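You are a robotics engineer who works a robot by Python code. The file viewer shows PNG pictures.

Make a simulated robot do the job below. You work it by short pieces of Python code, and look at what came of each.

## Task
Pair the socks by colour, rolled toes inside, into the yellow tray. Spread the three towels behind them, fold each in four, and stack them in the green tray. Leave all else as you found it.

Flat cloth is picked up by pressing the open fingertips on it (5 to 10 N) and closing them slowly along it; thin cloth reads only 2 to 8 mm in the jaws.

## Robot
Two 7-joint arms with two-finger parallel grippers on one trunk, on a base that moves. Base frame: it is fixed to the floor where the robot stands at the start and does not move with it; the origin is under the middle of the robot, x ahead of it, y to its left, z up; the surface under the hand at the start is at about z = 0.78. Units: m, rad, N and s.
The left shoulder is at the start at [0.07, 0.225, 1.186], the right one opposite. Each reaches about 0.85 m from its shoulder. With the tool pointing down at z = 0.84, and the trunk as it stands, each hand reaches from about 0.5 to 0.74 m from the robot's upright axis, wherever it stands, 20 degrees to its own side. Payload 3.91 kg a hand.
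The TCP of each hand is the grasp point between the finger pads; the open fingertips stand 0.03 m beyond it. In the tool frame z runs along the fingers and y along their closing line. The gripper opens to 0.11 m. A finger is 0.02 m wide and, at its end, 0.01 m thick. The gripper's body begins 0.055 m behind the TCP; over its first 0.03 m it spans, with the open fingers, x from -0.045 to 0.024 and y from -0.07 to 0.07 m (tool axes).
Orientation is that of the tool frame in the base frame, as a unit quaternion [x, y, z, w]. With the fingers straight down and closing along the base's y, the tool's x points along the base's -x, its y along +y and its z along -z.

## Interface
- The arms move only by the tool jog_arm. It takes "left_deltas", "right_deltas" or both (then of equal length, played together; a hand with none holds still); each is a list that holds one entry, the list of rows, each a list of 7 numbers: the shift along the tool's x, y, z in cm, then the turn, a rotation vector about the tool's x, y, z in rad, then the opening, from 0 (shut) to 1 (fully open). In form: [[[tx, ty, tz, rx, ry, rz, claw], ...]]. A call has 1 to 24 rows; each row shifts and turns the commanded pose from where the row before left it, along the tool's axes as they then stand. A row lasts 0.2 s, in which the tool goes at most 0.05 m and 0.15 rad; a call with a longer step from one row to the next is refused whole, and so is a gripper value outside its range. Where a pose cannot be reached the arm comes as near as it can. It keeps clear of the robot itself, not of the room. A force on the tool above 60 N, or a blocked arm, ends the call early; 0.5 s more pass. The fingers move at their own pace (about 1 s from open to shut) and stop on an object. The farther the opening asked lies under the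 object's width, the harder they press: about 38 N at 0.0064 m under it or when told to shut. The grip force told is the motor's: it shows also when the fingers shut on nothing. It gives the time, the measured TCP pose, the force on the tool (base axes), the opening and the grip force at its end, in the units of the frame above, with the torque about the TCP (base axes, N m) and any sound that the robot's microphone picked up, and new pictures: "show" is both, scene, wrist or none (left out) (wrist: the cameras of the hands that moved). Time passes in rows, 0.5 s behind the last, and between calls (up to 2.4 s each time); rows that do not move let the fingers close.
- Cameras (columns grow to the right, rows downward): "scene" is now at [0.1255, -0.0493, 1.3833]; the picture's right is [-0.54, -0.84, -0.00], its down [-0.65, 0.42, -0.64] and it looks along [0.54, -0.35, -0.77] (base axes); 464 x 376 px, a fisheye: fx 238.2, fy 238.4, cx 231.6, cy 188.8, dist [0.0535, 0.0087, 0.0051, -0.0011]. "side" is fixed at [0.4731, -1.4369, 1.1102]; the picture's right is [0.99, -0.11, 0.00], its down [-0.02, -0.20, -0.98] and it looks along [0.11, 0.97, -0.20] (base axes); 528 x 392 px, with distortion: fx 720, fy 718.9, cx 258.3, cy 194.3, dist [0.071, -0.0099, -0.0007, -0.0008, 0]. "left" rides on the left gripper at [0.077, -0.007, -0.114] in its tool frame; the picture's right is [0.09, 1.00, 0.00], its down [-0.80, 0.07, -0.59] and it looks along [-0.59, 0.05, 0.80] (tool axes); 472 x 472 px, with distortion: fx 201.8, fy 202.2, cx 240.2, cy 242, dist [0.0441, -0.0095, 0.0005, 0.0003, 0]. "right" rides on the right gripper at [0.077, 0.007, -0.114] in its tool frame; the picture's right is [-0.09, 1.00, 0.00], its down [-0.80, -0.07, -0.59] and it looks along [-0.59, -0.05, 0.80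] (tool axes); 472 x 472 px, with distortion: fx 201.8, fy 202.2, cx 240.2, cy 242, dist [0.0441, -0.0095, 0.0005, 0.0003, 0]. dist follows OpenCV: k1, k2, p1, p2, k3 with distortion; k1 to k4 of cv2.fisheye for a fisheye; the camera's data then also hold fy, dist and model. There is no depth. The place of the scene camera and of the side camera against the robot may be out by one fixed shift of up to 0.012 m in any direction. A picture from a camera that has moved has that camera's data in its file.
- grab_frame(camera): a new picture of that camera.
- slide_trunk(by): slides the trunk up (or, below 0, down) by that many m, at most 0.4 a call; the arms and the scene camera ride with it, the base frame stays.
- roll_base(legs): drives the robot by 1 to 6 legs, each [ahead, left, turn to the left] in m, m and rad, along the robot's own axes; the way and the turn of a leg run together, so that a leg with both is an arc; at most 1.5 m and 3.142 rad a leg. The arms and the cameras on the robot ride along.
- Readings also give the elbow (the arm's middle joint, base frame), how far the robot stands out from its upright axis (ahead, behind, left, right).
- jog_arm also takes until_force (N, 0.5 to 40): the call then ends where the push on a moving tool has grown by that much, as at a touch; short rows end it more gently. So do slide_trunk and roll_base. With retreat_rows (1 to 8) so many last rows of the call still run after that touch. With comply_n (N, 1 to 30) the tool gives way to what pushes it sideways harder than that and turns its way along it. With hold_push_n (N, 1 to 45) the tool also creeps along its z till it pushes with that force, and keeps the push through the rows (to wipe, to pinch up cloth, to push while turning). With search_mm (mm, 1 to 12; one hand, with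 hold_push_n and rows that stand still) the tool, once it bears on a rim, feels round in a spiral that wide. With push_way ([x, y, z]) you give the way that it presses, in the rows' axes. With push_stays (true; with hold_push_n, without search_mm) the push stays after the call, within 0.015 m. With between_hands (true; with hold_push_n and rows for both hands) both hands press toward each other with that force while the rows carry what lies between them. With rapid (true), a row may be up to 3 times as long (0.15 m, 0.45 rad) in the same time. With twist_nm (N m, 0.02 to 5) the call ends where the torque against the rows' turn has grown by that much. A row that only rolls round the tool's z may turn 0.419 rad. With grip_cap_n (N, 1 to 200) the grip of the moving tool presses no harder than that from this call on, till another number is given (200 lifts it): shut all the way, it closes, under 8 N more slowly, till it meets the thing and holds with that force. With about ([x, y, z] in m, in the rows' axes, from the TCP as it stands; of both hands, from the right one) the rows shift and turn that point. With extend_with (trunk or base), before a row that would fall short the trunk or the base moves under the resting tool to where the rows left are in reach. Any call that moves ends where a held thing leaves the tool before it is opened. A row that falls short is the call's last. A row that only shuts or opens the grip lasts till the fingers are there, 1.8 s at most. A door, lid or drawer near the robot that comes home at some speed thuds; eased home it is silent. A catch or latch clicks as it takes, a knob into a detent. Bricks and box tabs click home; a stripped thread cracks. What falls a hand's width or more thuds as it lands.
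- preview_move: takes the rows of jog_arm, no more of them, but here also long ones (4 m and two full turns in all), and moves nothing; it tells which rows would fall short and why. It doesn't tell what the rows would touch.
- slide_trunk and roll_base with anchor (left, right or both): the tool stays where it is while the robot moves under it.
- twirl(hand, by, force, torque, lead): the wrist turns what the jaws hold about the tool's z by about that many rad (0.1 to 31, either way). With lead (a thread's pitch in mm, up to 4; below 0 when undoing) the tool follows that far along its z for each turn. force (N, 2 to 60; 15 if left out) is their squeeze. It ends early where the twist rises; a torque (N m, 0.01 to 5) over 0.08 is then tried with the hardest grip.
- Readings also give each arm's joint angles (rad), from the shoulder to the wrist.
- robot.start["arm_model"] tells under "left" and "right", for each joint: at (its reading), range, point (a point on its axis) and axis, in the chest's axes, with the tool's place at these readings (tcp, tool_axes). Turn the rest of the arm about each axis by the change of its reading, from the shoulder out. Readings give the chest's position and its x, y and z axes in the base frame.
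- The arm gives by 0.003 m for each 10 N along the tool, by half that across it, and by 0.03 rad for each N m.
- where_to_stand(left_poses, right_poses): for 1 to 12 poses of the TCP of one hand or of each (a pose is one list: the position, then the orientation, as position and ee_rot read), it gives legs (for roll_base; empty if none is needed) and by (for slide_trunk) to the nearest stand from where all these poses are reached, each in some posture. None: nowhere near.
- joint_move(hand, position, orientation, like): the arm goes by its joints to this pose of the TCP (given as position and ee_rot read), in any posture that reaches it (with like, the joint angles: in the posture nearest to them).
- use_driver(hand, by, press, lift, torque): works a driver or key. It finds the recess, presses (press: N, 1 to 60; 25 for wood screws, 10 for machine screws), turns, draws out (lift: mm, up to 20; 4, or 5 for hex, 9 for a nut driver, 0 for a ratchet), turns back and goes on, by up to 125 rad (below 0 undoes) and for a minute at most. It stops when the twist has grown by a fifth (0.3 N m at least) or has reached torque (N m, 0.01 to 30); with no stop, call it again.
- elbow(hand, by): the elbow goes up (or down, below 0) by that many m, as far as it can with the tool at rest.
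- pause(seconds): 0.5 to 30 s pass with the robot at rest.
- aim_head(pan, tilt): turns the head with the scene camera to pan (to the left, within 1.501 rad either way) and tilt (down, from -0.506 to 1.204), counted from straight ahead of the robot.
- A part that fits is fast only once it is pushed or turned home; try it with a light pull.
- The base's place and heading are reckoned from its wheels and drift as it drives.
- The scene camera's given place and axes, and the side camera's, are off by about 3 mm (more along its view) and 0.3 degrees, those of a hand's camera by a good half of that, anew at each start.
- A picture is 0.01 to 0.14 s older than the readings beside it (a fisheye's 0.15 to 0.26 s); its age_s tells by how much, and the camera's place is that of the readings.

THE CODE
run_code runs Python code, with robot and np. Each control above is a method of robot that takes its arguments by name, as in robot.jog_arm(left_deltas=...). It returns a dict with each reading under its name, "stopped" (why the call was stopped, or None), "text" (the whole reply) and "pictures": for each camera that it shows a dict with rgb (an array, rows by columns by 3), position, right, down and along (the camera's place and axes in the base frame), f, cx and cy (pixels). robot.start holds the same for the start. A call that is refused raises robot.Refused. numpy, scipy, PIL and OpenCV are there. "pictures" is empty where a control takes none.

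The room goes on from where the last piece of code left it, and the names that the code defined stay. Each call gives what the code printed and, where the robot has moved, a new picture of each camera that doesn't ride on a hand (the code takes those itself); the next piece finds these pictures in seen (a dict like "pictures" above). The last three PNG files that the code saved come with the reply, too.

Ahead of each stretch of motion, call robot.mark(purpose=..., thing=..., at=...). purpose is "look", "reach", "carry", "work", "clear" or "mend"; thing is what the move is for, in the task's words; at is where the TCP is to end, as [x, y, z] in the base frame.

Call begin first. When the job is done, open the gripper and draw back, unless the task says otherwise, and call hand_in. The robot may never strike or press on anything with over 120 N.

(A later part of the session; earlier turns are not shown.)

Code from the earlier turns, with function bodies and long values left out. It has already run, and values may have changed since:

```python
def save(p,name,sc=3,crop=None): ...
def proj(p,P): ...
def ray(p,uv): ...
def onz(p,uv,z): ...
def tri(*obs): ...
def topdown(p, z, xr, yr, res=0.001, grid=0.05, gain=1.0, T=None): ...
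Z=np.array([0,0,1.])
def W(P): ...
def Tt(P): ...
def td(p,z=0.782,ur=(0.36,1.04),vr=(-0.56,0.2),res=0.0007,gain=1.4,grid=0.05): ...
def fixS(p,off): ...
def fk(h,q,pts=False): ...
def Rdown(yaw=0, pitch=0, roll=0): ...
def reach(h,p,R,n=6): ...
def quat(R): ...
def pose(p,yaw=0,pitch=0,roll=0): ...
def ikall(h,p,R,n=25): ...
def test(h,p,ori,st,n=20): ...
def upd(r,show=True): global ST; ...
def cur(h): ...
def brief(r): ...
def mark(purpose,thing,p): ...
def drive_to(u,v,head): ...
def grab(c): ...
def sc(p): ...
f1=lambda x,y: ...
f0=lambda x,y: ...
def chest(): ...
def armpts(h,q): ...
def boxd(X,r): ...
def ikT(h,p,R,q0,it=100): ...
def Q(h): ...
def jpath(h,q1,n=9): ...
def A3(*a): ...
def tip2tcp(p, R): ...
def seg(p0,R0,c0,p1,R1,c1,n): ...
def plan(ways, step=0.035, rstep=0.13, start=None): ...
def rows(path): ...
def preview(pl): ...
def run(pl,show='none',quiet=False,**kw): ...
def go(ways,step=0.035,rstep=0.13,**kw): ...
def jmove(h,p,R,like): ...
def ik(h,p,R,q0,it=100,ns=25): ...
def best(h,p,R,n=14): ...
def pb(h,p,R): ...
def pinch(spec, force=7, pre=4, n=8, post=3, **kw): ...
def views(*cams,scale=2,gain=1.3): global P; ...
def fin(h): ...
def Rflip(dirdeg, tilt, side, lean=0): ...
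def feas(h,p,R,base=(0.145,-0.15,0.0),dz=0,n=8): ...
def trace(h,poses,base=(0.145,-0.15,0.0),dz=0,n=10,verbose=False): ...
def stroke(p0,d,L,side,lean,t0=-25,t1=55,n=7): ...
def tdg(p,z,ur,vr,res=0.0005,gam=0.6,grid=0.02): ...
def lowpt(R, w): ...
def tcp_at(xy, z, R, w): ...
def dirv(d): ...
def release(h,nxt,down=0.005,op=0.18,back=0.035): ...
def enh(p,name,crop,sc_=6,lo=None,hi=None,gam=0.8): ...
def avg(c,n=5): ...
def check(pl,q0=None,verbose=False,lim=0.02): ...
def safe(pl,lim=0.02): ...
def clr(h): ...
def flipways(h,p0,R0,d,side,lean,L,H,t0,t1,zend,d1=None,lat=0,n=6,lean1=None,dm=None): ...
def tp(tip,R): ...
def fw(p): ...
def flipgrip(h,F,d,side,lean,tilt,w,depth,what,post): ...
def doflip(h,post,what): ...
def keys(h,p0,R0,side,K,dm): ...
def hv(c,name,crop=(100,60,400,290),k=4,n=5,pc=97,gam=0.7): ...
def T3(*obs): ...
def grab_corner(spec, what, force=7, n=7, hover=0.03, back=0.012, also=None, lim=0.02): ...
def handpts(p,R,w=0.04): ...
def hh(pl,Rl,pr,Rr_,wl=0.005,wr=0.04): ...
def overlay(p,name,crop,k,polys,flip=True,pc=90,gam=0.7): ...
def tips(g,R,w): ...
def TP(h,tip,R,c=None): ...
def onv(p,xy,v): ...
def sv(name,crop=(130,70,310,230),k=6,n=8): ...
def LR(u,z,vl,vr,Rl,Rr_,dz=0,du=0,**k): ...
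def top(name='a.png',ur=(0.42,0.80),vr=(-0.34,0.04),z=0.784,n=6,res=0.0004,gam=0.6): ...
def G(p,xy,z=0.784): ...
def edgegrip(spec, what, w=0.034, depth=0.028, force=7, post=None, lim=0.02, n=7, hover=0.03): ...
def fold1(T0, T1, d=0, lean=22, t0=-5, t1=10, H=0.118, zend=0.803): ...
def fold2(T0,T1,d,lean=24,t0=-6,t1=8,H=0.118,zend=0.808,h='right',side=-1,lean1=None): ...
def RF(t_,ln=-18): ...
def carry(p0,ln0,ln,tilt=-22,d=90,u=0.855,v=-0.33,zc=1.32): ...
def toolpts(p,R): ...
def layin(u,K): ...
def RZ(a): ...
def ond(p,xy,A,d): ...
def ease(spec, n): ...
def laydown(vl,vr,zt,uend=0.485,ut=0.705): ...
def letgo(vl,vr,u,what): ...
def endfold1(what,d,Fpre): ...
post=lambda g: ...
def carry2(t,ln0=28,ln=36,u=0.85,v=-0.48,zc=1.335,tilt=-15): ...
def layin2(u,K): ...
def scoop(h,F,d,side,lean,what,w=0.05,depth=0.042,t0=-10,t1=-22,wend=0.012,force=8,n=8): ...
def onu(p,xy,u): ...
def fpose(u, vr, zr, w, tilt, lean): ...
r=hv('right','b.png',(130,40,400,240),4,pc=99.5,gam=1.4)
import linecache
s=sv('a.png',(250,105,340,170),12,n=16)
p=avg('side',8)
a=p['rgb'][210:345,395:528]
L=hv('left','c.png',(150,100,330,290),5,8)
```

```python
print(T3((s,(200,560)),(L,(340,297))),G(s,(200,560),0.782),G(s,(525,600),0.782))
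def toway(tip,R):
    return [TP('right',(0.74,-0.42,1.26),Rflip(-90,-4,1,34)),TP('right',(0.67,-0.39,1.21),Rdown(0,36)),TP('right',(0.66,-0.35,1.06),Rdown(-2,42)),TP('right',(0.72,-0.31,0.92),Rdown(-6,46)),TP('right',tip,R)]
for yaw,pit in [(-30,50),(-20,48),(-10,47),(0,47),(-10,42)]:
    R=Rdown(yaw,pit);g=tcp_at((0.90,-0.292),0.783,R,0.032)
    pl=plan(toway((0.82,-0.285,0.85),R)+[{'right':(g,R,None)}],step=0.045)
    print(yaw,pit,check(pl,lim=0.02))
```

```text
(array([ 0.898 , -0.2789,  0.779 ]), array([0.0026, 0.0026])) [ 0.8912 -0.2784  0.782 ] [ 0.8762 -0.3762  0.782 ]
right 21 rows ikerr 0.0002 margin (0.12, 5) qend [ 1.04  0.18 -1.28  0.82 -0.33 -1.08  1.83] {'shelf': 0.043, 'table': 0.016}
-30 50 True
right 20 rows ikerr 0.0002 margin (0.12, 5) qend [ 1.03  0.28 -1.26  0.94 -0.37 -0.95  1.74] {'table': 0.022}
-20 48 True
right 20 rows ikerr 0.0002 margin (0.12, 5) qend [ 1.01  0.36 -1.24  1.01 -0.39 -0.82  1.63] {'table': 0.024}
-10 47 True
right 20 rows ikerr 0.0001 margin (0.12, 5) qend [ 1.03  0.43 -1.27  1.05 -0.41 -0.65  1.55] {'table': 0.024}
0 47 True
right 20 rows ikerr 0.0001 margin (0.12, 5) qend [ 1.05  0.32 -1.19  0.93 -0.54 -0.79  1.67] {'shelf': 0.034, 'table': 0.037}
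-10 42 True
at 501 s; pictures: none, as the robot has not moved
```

```python
R=Rdown(-24,47)
ways=toway((0.845,-0.27,0.835),R);ways[3]=TP('right',(0.73,-0.29,0.92),Rdown(-12,46));ways[2]=TP('right',(0.665,-0.34,1.06),Rdown(-4,42))
pl=plan(ways,step=0.042)
if safe(pl):
    mark('reach','purple towel, corner',tp(A3(0.90,-0.29,0.79),R));run(pl)
Rr=hv('right','b.png',(130,130,330,260),6,8,pc=99,gam=0.7)
s=sv('a.png',(250,105,340,170),12,n=12)
tdg(Rr,0.784,(0.85,0.99),(-0.42,-0.24),0.0002,0.6,0.01).save('c.png')
```

```text
right 18 rows ikerr 0.0013 margin (0.03, 7) qend [ 1.07  0.35 -1.24  1.23 -0.81 -1.18  2.21] {'shelf': 0.039}
preview: every row is in reach
t 505.4 stopped None
  left [0.6733 0.1039 0.9082] z [ 0.22 -0.63 -0.75] y [ 0.94  0.34 -0.01] F [ 0.7  1.4 -1.5] w 0.0347 g 0.0 q [1.723, 1.215, -1.984, 1.719, -0.707, 0.469, 0.99] el [0.34 0.35 1.19]
  right [ 0.8264 -0.2607  0.8551] z [ 0.67 -0.3  -0.68] y [ 0.41  0.91 -0.  ] F [-1.9  0.5 -0.4] w 0.0319 g 0.2 q [1.337, 0.293, -1.614, 1.18, -1.035, -0.939, 2.67] el [ 0.5  -0.44  1.11]
   ["right joints allow a turn about the tool's z of: [3.142, -6.283]"]
at 505 s; pictures: scene, side, b.png, a.png, c.png
```

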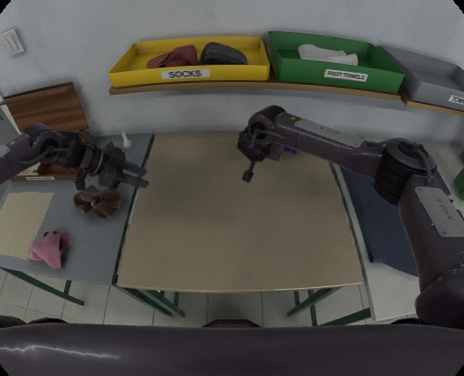

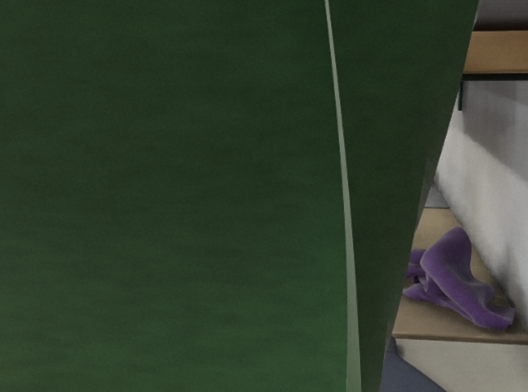

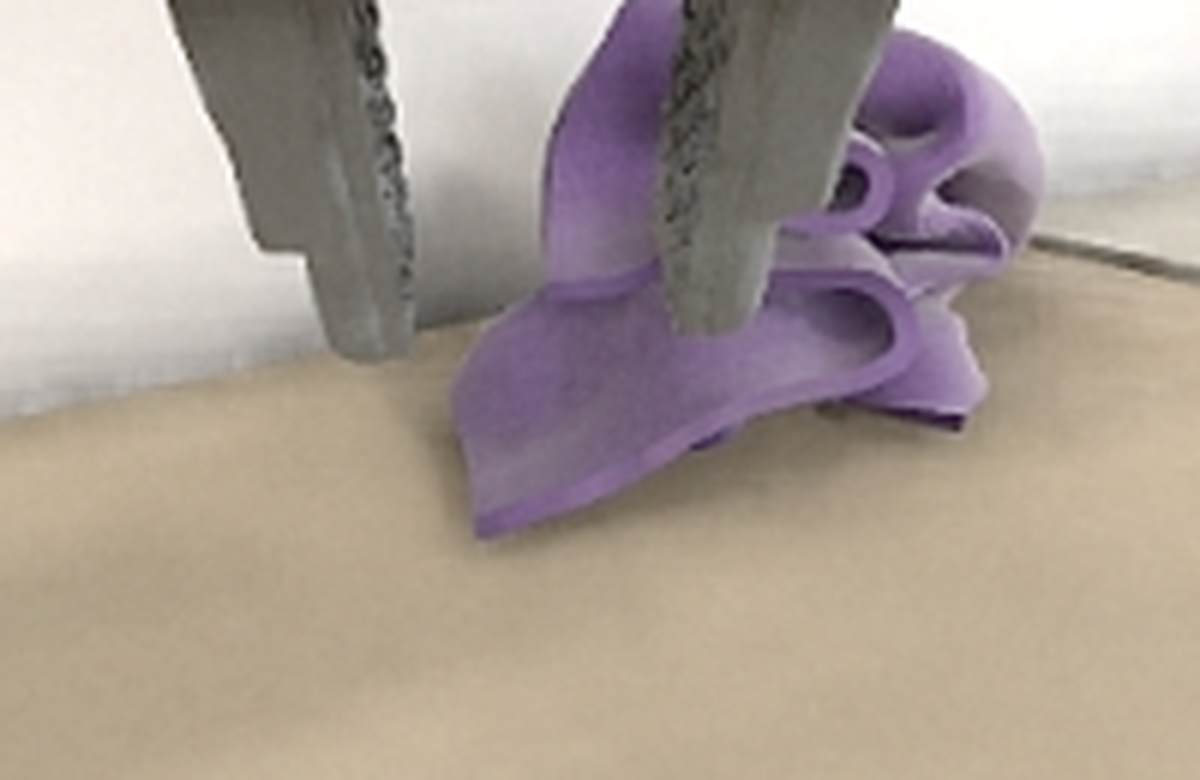

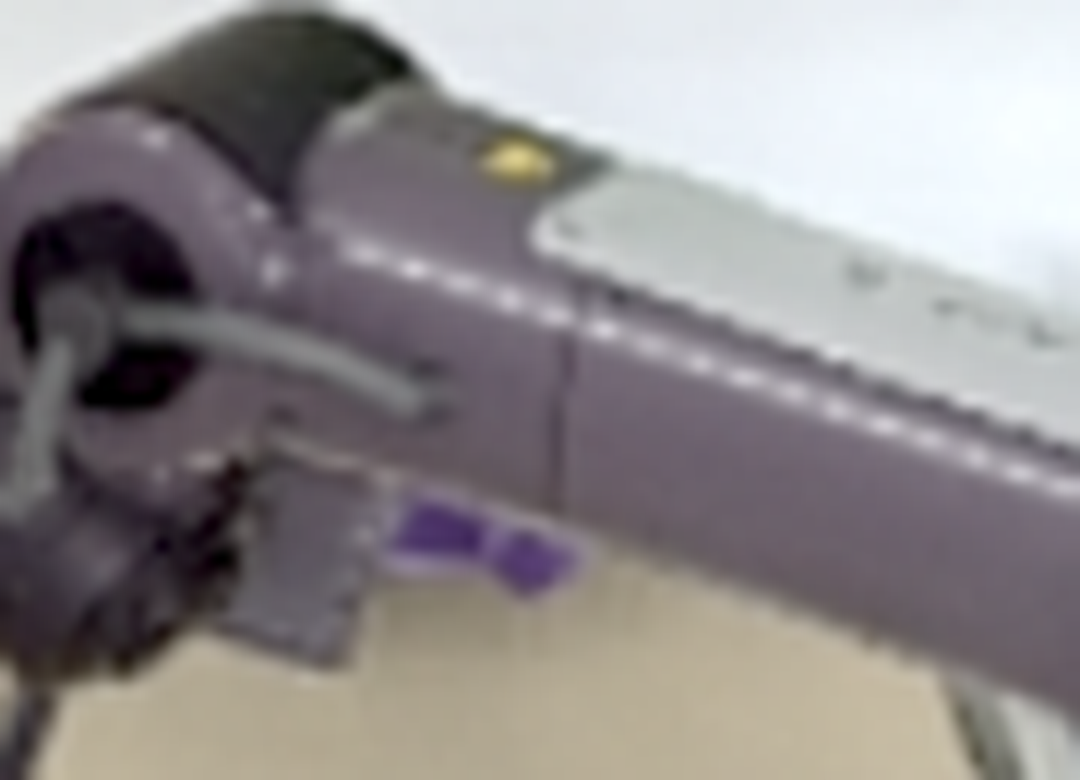

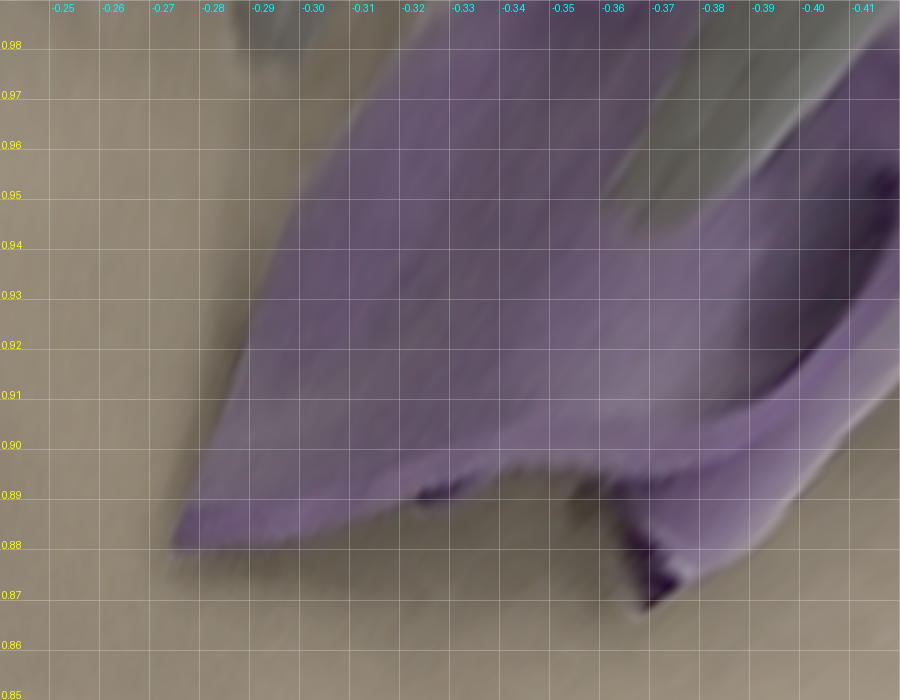

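```python
print(G(Rr,(477,540),0.7805),G(Rr,(476,517),0.7835),G(Rr,(710,447),0.781),T3((Rr,(476,528)),(L,(340,297))))
c0=G(Rr,(477,540),0.7805)
R=Rdown(-28,46);xy=c0+dirv(-46)*0.017;g=tcp_at(xy,0.783,R,0.032)
overlay(Rr,'a.png',(130,130,330,260),6,tips(g,R,0.032),pc=99)
def pull(h='right'):
    return [{**TP('right',(0.878,-0.285,0.81),Rdown(-22,46)),'n':2},
      {**TP('right',(0.78,-0.27,0.87),Rdown(0,46))},
      {**TP('right',(0.66,-0.26,0.99),Rdown(25,45,3))},
      {**TP('right',(0.60,-0.262,1.18),Rdown(40,45,6)),'n':9}]
pl=plan([{'right':(g,R,None)}]+pull(),step=0.03);print(safe(pl,0.015))
```

```text
[ 0.8874 -0.2768  0.7805] [ 0.8895 -0.2778  0.7835] [ 0.8951 -0.3309  0.781 ] (array([ 0.9009, -0.2821,  0.7779]), array([0.002, 0.002]))
right 24 rows ikerr 0.0002 margin (0.16, 5) qend [ 2.21  1.2  -1.49  2.22 -1.16  0.37  2.14] {'shelf': 0.025, 'table': 0.027, 'yfront': 0.046, 'gfront': 0.046, 'gleft': 0.046, 'yright': 0.046, 'yfloor': 0.046}
preview: every row is in reach
True
at 505 s; pictures: scene, side, a.png
```

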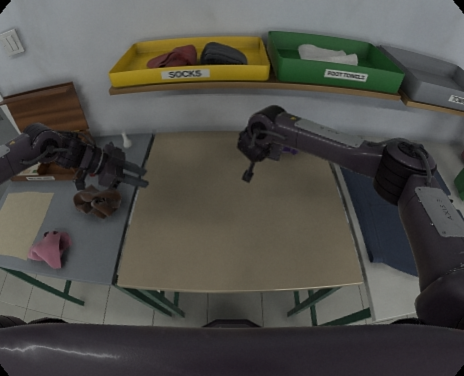

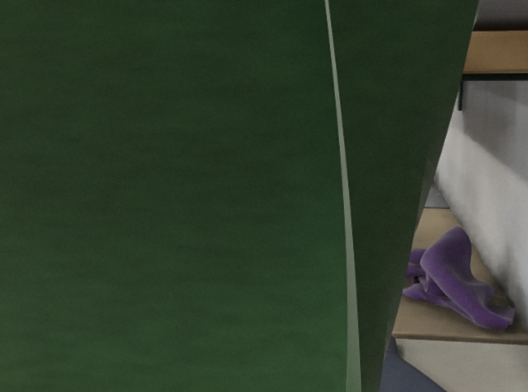

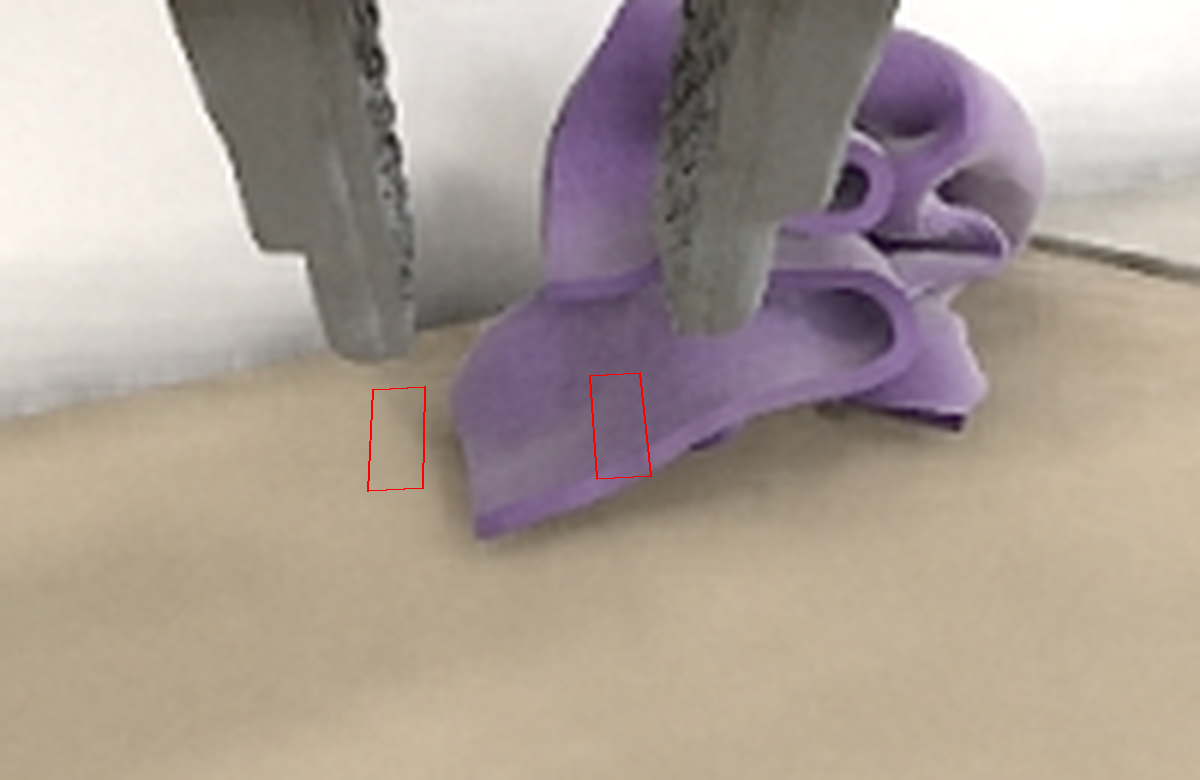

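```python
R=Rdown(-30,46)
if grab_corner({'right':((0.9030,-0.2915),R,0.032,A3(0,0,0))},'purple towel, corner',hover=0.025,back=0.02,lim=0.015):
    Rr=hv('right','b.png',(150,130,330,260),6,5,pc=99,gam=0.7)
```

```text
right 7 rows ikerr 0.0002 margin (0.53, 7) qend [ 0.99  0.15 -1.09  0.79 -0.25 -1.09  1.61] {'shelf': 0.017, 'table': 0.027, 'yfront': 0.038, 'gfront': 0.039, 'gleft': 0.039, 'yright': 0.038, 'yfloor': 0.038}
preview: every row is in reach
t 511.6 stopped None
  left [0.673  0.1039 0.9084] z [ 0.22 -0.63 -0.75] y [ 0.94  0.34 -0.  ] F [ 1.   2.4 -0.5] w 0.0347 g 0.2 q [1.723, 1.213, -1.984, 1.717, -0.705, 0.469, 0.991] el [0.34 0.35 1.19]
  right [ 0.8892 -0.2853  0.8112] z [ 0.62 -0.37 -0.69] y [ 0.5   0.86 -0.  ] F [-2.7  0.2  7.4] w 0.0037 g 38.0 q [1.276, 0.08, -1.637, 0.644, -0.78, -0.789, 2.423] el [ 0.5  -0.38  1.09]
   ["right joints allow a turn about the tool's z of: [2.793, -6.109]"]
at 512 s; pictures: scene, side, b.png
```

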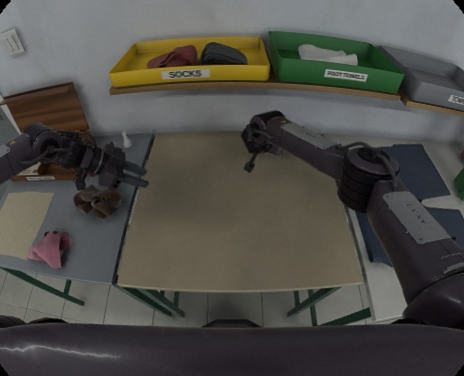

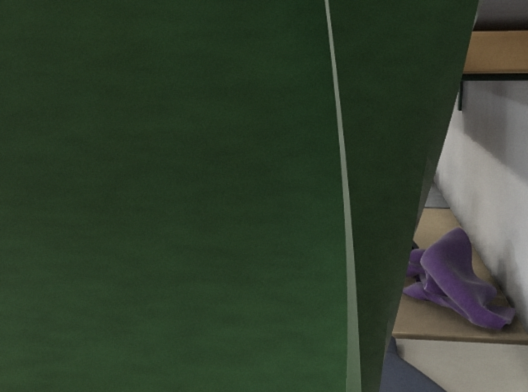

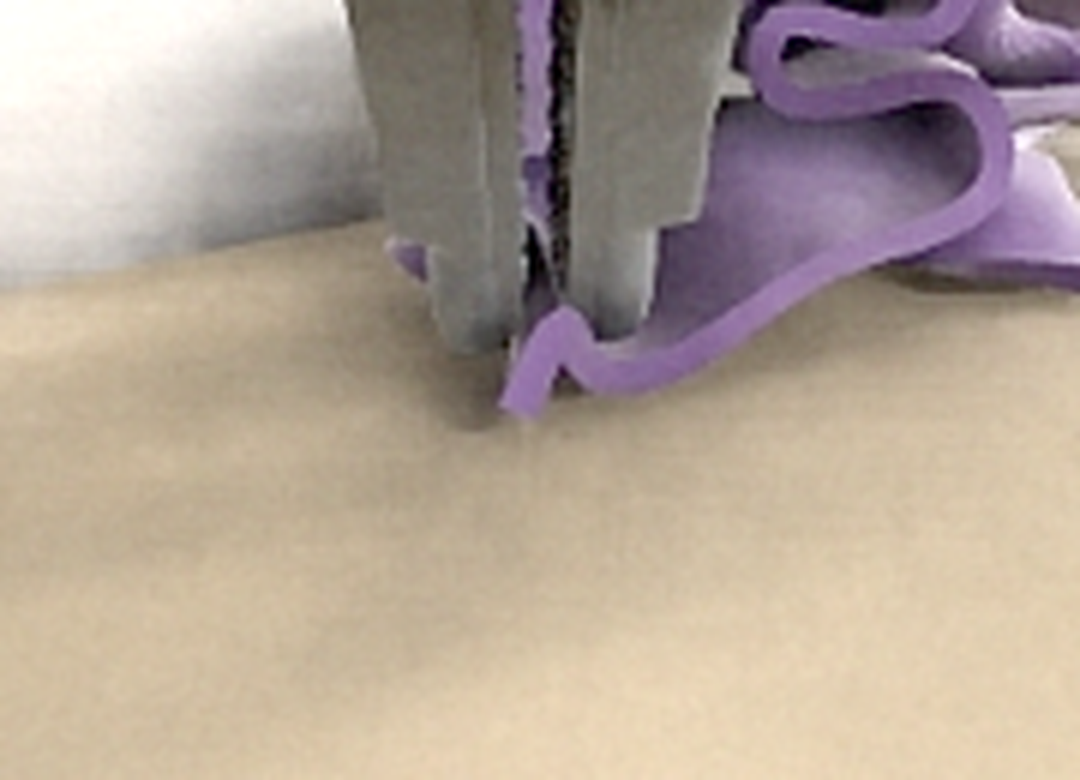

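```python
ways=[{**TP('right',(0.882,-0.283,0.803),Rdown(-26,47)),**TP('left',(0.675,0.082,0.89),Rdown(-71,43)),'n':2},
      {**TP('right',(0.78,-0.268,0.855),Rdown(-4,47)),**TP('left',(0.65,0.06,0.91),Rdown(-76,50))},
      {**TP('right',(0.655,-0.262,0.98),Rdown(20,46,3)),**TP('left',(0.61,0.01,0.94),Rdown(-83,60))},
      {**TP('right',(0.612,-0.264,1.12),Rdown(31,45,5)),**TP('left',(0.58,-0.04,0.958),Rdown(-87,66)),'n':6},
      {**TP('right',(0.602,-0.265,1.18),Rdown(35,45,6)),**TP('left',(0.572,-0.055,0.962),Rdown(-88,68),0.036/0.11),'n':5}]
pl=plan(ways,step=0.03)
if safe(pl,0.015):
    mark('work','purple towel, spread',ways[-1]['right'][0]);run(pl)
```

```text
left 23 rows ikerr 0.0 margin (0.49, 4) qend [ 0.87  1.28 -1.09  2.02 -0.63  0.62  0.9 ] {}
right 23 rows ikerr 0.0002 margin (0.16, 4) qend [ 2.27  1.19 -1.54  2.24 -1.16  0.32  2.24] {'shelf': 0.041, 'table': 0.032}
preview: every row is in reach
t 517.4 stopped None
  left [ 0.5723 -0.028   0.9734] z [ 0.04 -0.93 -0.38] y [ 1.    0.04 -0.  ] F [-0.2  2.  -2.4] w 0.0347 g 0.0 q [1.56, 1.321, -1.888, 2.049, -0.354, 0.661, 1.019] el [0.31 0.36 1.18]
  right [ 0.5879 -0.2829  1.1987] z [ 0.51  0.5  -0.7 ] y [-0.63  0.77  0.08] F [-1.7  2.1 -1.4] w 0.0037 g 38.4 q [2.033, 1.173, -1.271, 2.239, -1.257, 0.279, 2.217] el [ 0.33 -0.64  1.25]
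   ["left joints allow a turn about the tool's z of: [4.014, -1.92]", "right joints allow a turn about the tool's z of: [0.698, -5.236]"]
at 517 s; pictures: scene, side
```

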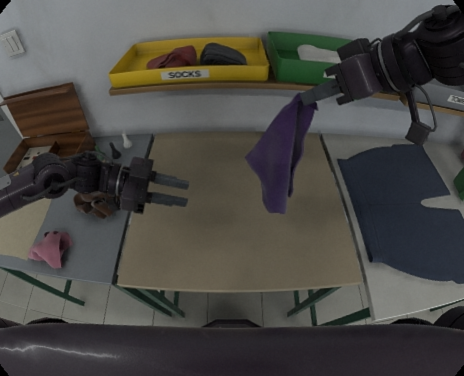

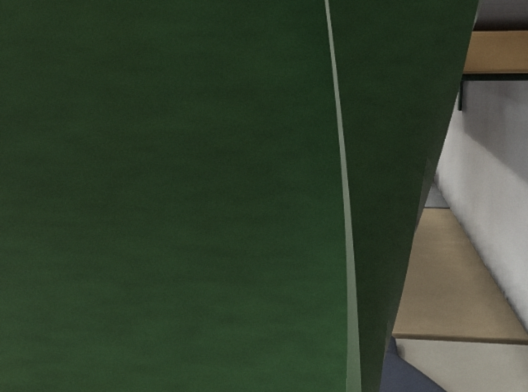

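```python
s=sv('a.png',(215,80,345,230),7,5);L=hv('left','b.png',(150,80,320,280),6,5,pc=97);Rr=hv('right','c.png',(80,0,380,290),3,3)
```

```text
at 521 s; pictures: a.png, b.png, c.png
```

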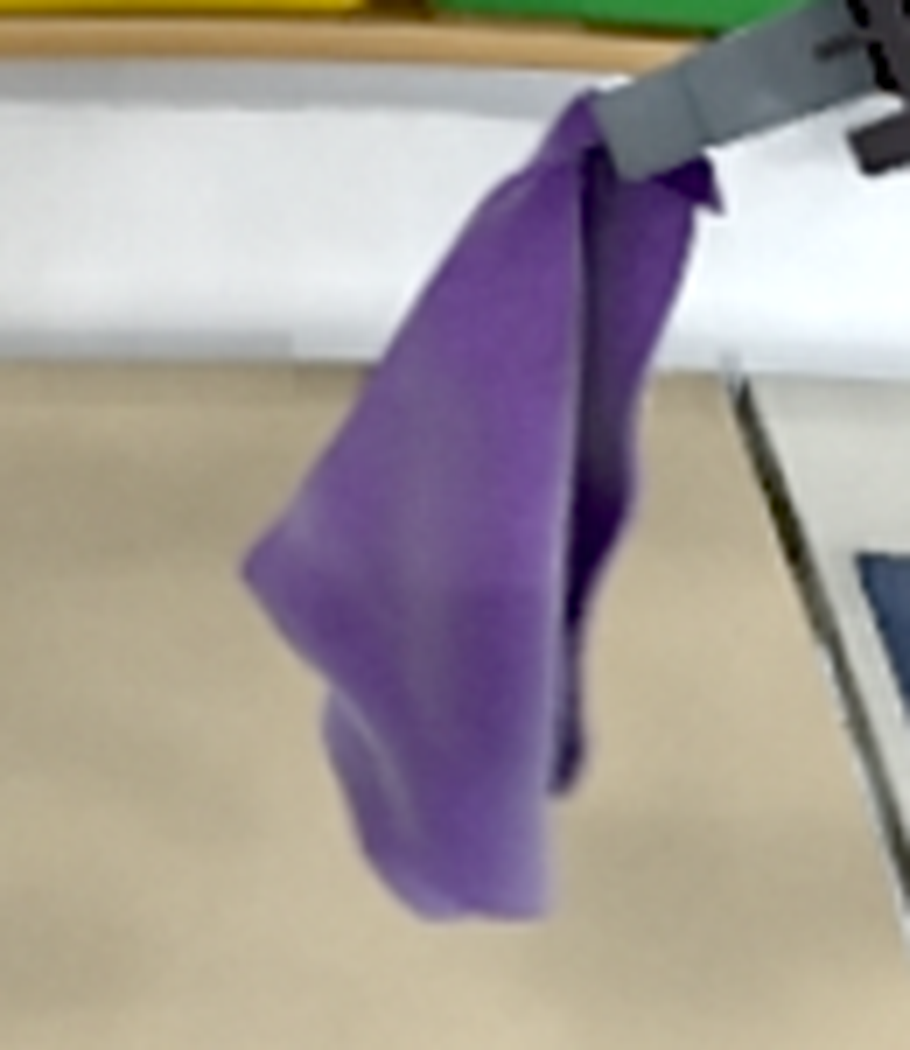

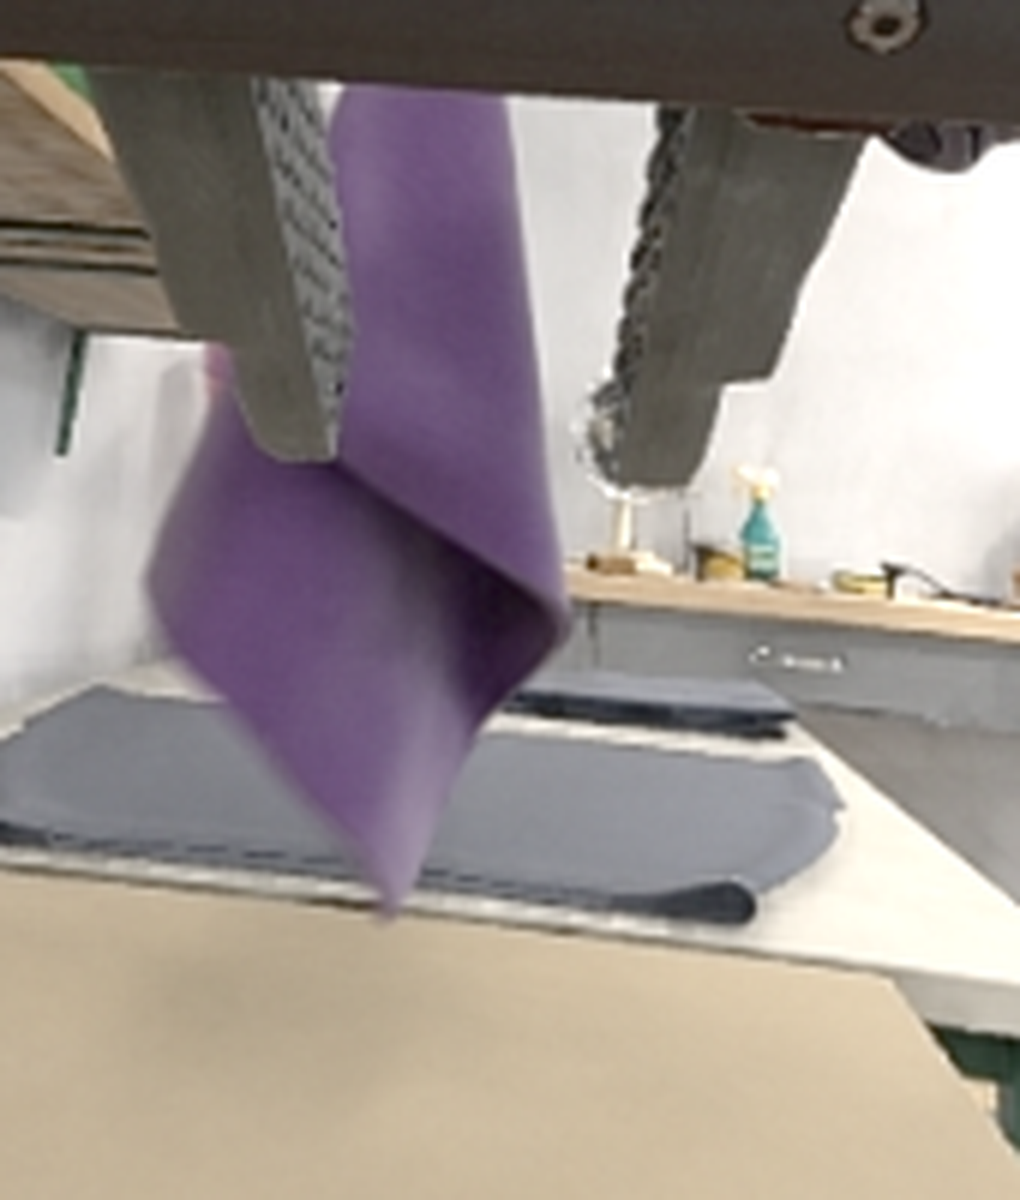

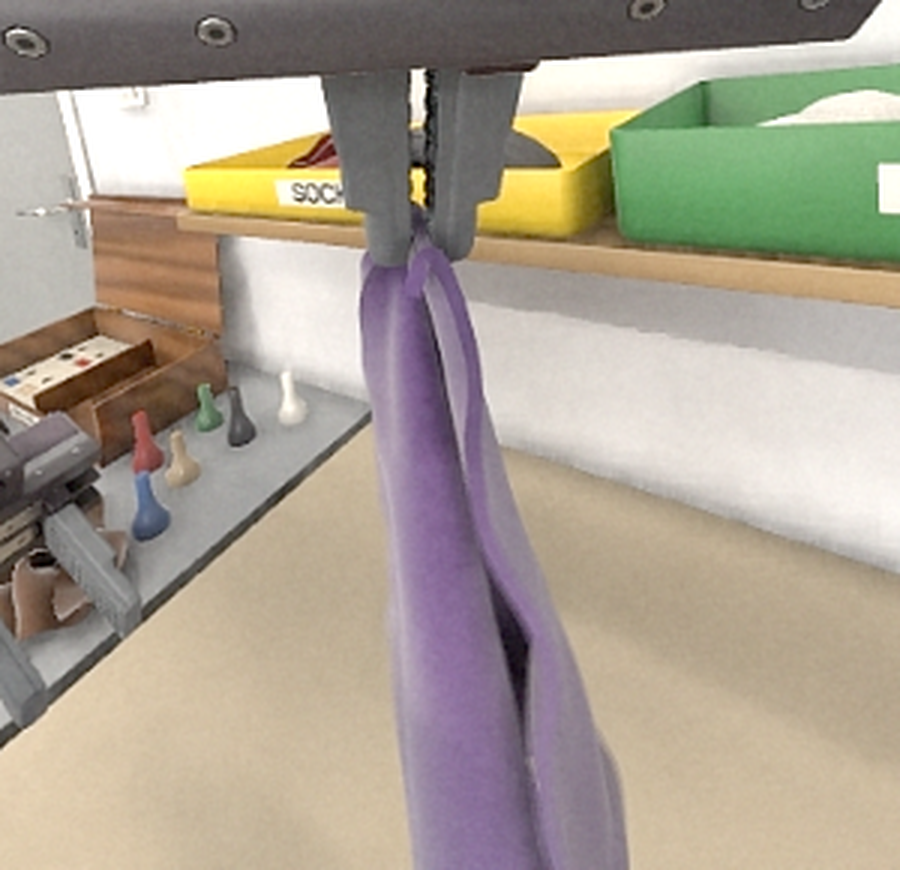

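```python
s=sv('a.png',(215,80,345,230),7,4);L=hv('left','b.png',(190,130,320,260),8,4,pc=97)
A=fin('right');print(A)
```

```text
[ 0.6033325  -0.26801111  1.17770488]
at 523 s; pictures: a.png, b.png
```

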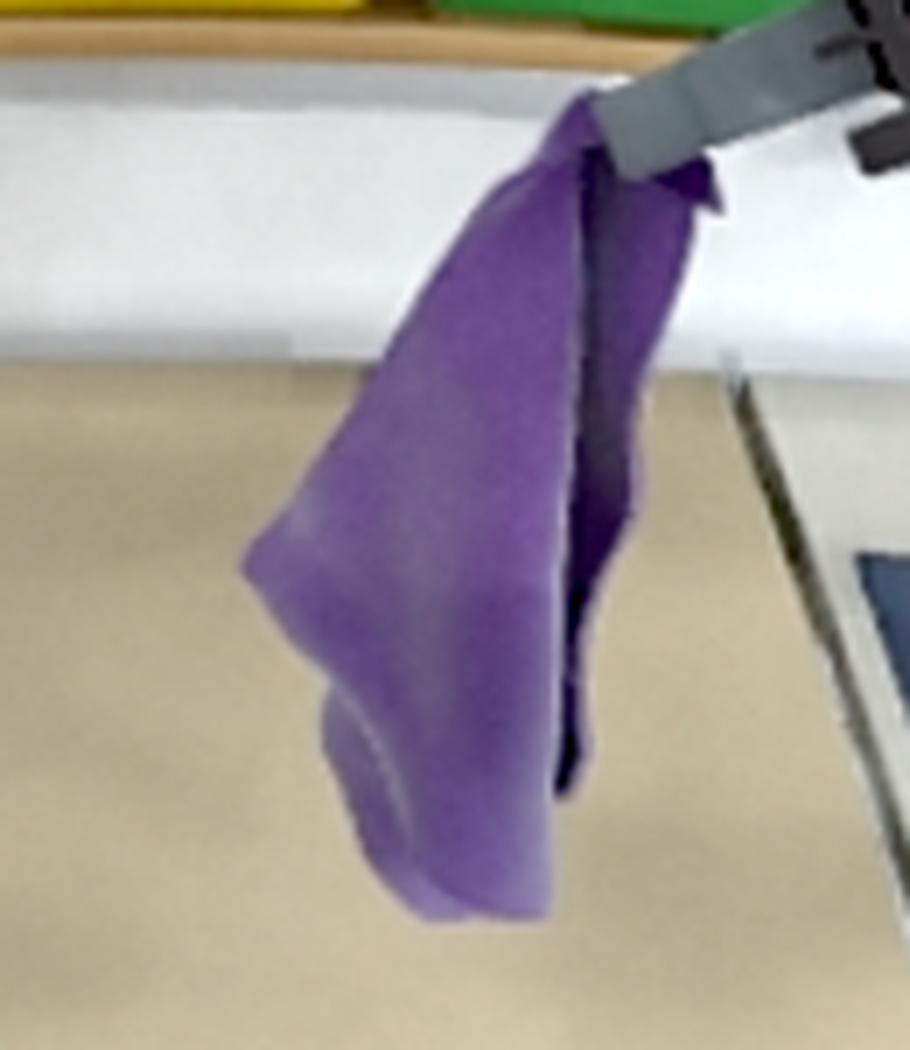

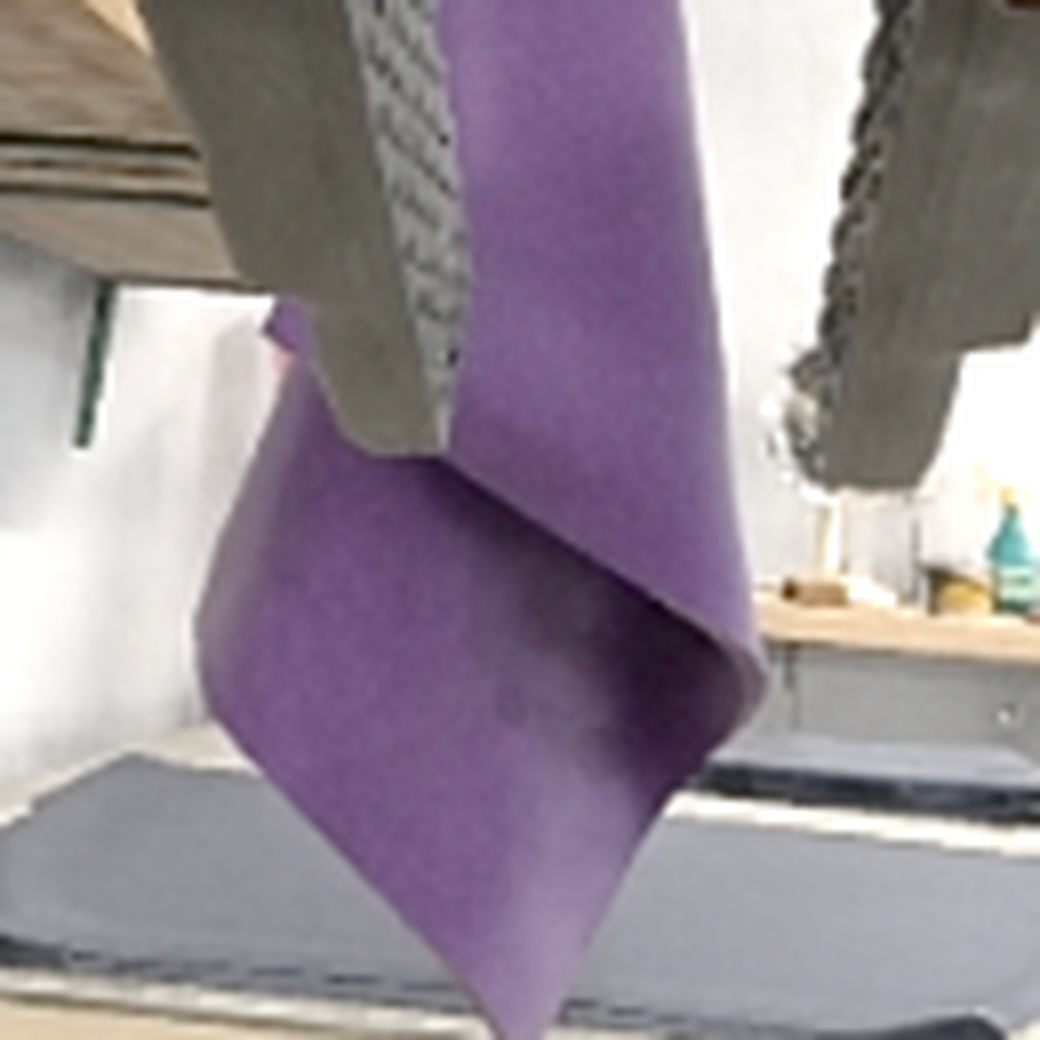

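```python
C=T3((s,(240,568)),(L,(261,328)));print(C,np.linalg.norm(C[0]-A))
for a in [(330,678),(380,745),(410,850),(440,895),(545,915)]:
    best=min([(T3((s,a),(L,(261+(700-261)*f,328+(630-328)*f)))[1][0],f) for f in np.linspace(0,1.15,47)]);f=best[1]
    print(a,round(f,2),T3((s,a),(L,(261+(700-261)*f,328+(630-328)*f))))
print('knee',T3((s,(520,915)),(L,(765,680))))
```

```text
(array([ 0.6548, -0.1932,  0.9794]), array([0.0009, 0.0009])) 0.21810646773675277
(330, 678) 0.42 (array([ 0.6227, -0.2225,  0.9603]), array([0.0003, 0.0003]))
(380, 745) 0.65 (array([ 0.6035, -0.2386,  0.9489]), array([0.0002, 0.0002]))
(410, 850) 0.97 (array([ 0.5731, -0.2478,  0.932 ]), array([0.0002, 0.0002]))
(440, 895) 1.1 (array([ 0.5608, -0.2575,  0.9247]), array([0.0002, 0.0002]))
(545, 915) 1.15 (array([ 0.5557, -0.293 ,  0.9199]), array([0.0002, 0.0002]))
knee (array([ 0.556 , -0.2846,  0.9194]), array([0.0001, 0.0001]))
at 523 s; pictures: none, as the robot has not moved
```

```python
ways=ease({**TP('right',(0.603,-0.268,1.18),Rdown(78,45,6)),**TP('left',(0.592,-0.125,0.982),Rdown(-93,75),0.033/0.11)},14)
pl=plan(ways,step=0.045,rstep=0.145)
if safe(pl):
    mark('reach','purple towel, second corner',ways[-1]['left'][0]);run(pl)
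```

```text
left 14 rows ikerr 0.0 margin (0.48, 4) qend [ 0.99  1.05 -1.2   1.9  -0.58  0.65  0.93] {}
right 14 rows ikerr 0.0 margin (0.28, 5) qend [ 2.27  1.08 -1.76  1.85 -1.08  0.88  1.37] {}
preview: every row is in reach
t 527.0 stopped None
  left [ 0.5936 -0.0963  0.9894] z [-0.05 -0.96 -0.26] y [ 1.   -0.05 -0.  ] F [-0.1 -0.2 -2.1] w 0.0347 g 0.0 q [1.506, 1.091, -1.866, 1.939, -0.169, 0.696, 1.124] el [0.37 0.33 1.17]
  right [ 0.6022 -0.2894  1.2012] z [ 0.05  0.71 -0.7 ] y [-0.99  0.14  0.08] F [-1.7  2.1 -0.1] w 0.0037 g 38.0 q [1.997, 1.068, -1.393, 1.834, -1.279, 0.796, 1.318] el [ 0.36 -0.63  1.25]
   ["left joints allow a turn about the tool's z of: [4.363, -1.92]", "right joints allow a turn about the tool's z of: [1.745, -4.712]"]
at 527 s; pictures: scene, side
```

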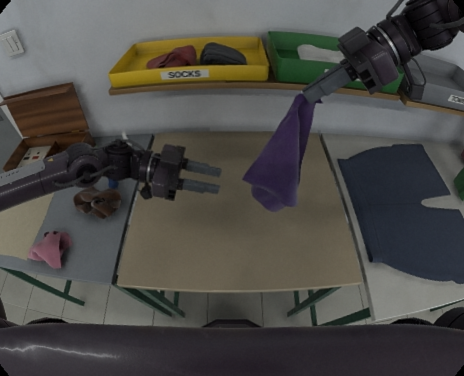

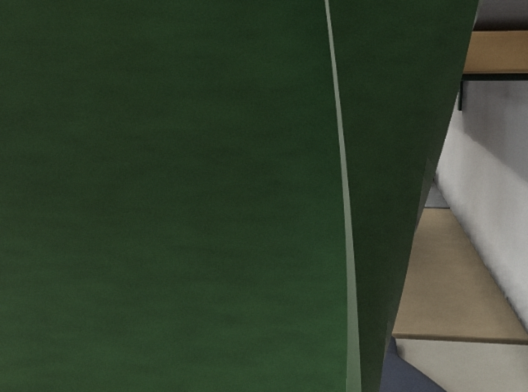

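```python
s=sv('a.png',(200,80,345,240),7,4);L=hv('left','b.png',(190,130,320,260),8,4,pc=97)
A=fin('right');print(A,fin('left'))
```

```text
[ 0.60357916 -0.26809228  1.18016054] [ 0.5920313  -0.12524135  0.98164753]
at 529 s; pictures: a.png, b.png
```

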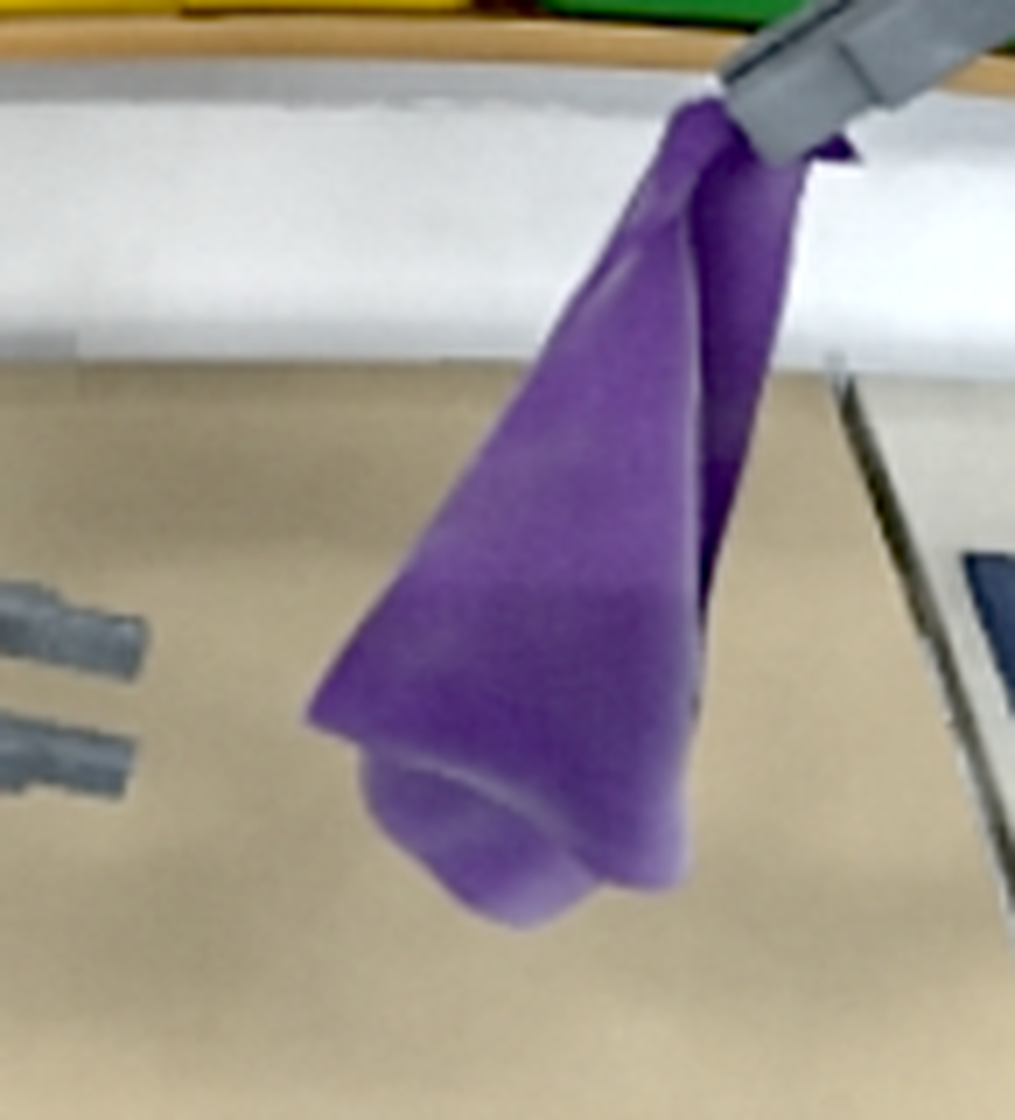

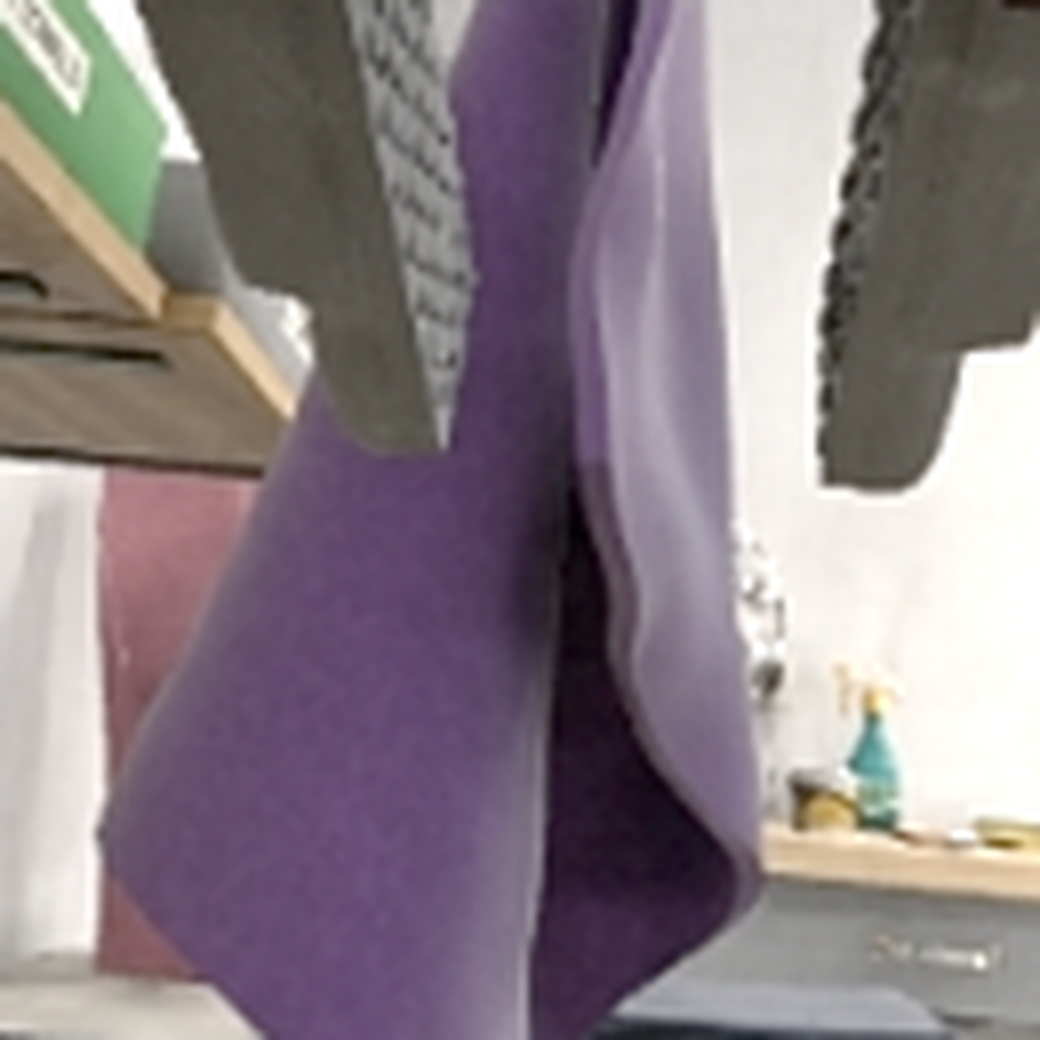

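```python
C=T3((s,(303,718)),(L,(592,463)));print(C,np.linalg.norm(C[0]-A))
s_=sv('a.png',(200,80,345,240),7,3)
R=Rdown(-92,78);tip=C[0]+dirv(-91)*0.025+Z*0.002
ways=[{**TP('left',tip-R[:,2]*0.045,R,0.032/0.11),'n':2},{**TP('left',tip,R),'n':3}]
pl=plan(ways,step=0.025)
if C[1][0]<0.003 and safe(pl):
    mark('reach','purple towel, second corner',ways[-1]['left'][0]);run(pl,quiet=True)
    mark('work','purple towel, second corner',ways[-1]['left'][0]);go([{'left':(None,None,0),'n':3},{'left':(None,None,0),'n':2}])
    s=sv('a.png',(200,80,345,240),7,3);L=hv('left','b.png',(150,80,320,280),6,3,pc=97)
```

```text
(array([ 0.5935, -0.1775,  0.9797]), array([0.0028, 0.0028])) 0.2202112175086774
left 5 rows ikerr 0.0 margin (0.59, 4) qend [ 1.12  0.89 -1.43  1.89 -0.35  0.51  1.05] {}
preview: every row is in reach
t 537.2 stopped None
  left [ 0.594  -0.1727  0.9881] z [-0.03 -0.98 -0.21] y [ 1.   -0.04  0.  ] F [ 0.1  1.3 -3.5] w 0.0037 g 9.0 q [1.428, 0.902, -1.831, 1.916, -0.052, 0.531, 1.185] el [0.42 0.3  1.15]
  right [ 0.6018 -0.2899  1.2015] z [ 0.04  0.71 -0.7 ] y [-0.99  0.14  0.08] F [ 0.6  1.7 -0.1] w 0.0037 g 38.2 q [1.997, 1.068, -1.395, 1.833, -1.283, 0.801, 1.311] el [ 0.36 -0.63  1.25]
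   ["left joints allow a turn about the tool's z of: [4.538, -1.92]"]
at 537 s; pictures: scene, side, a.png, b.png
```

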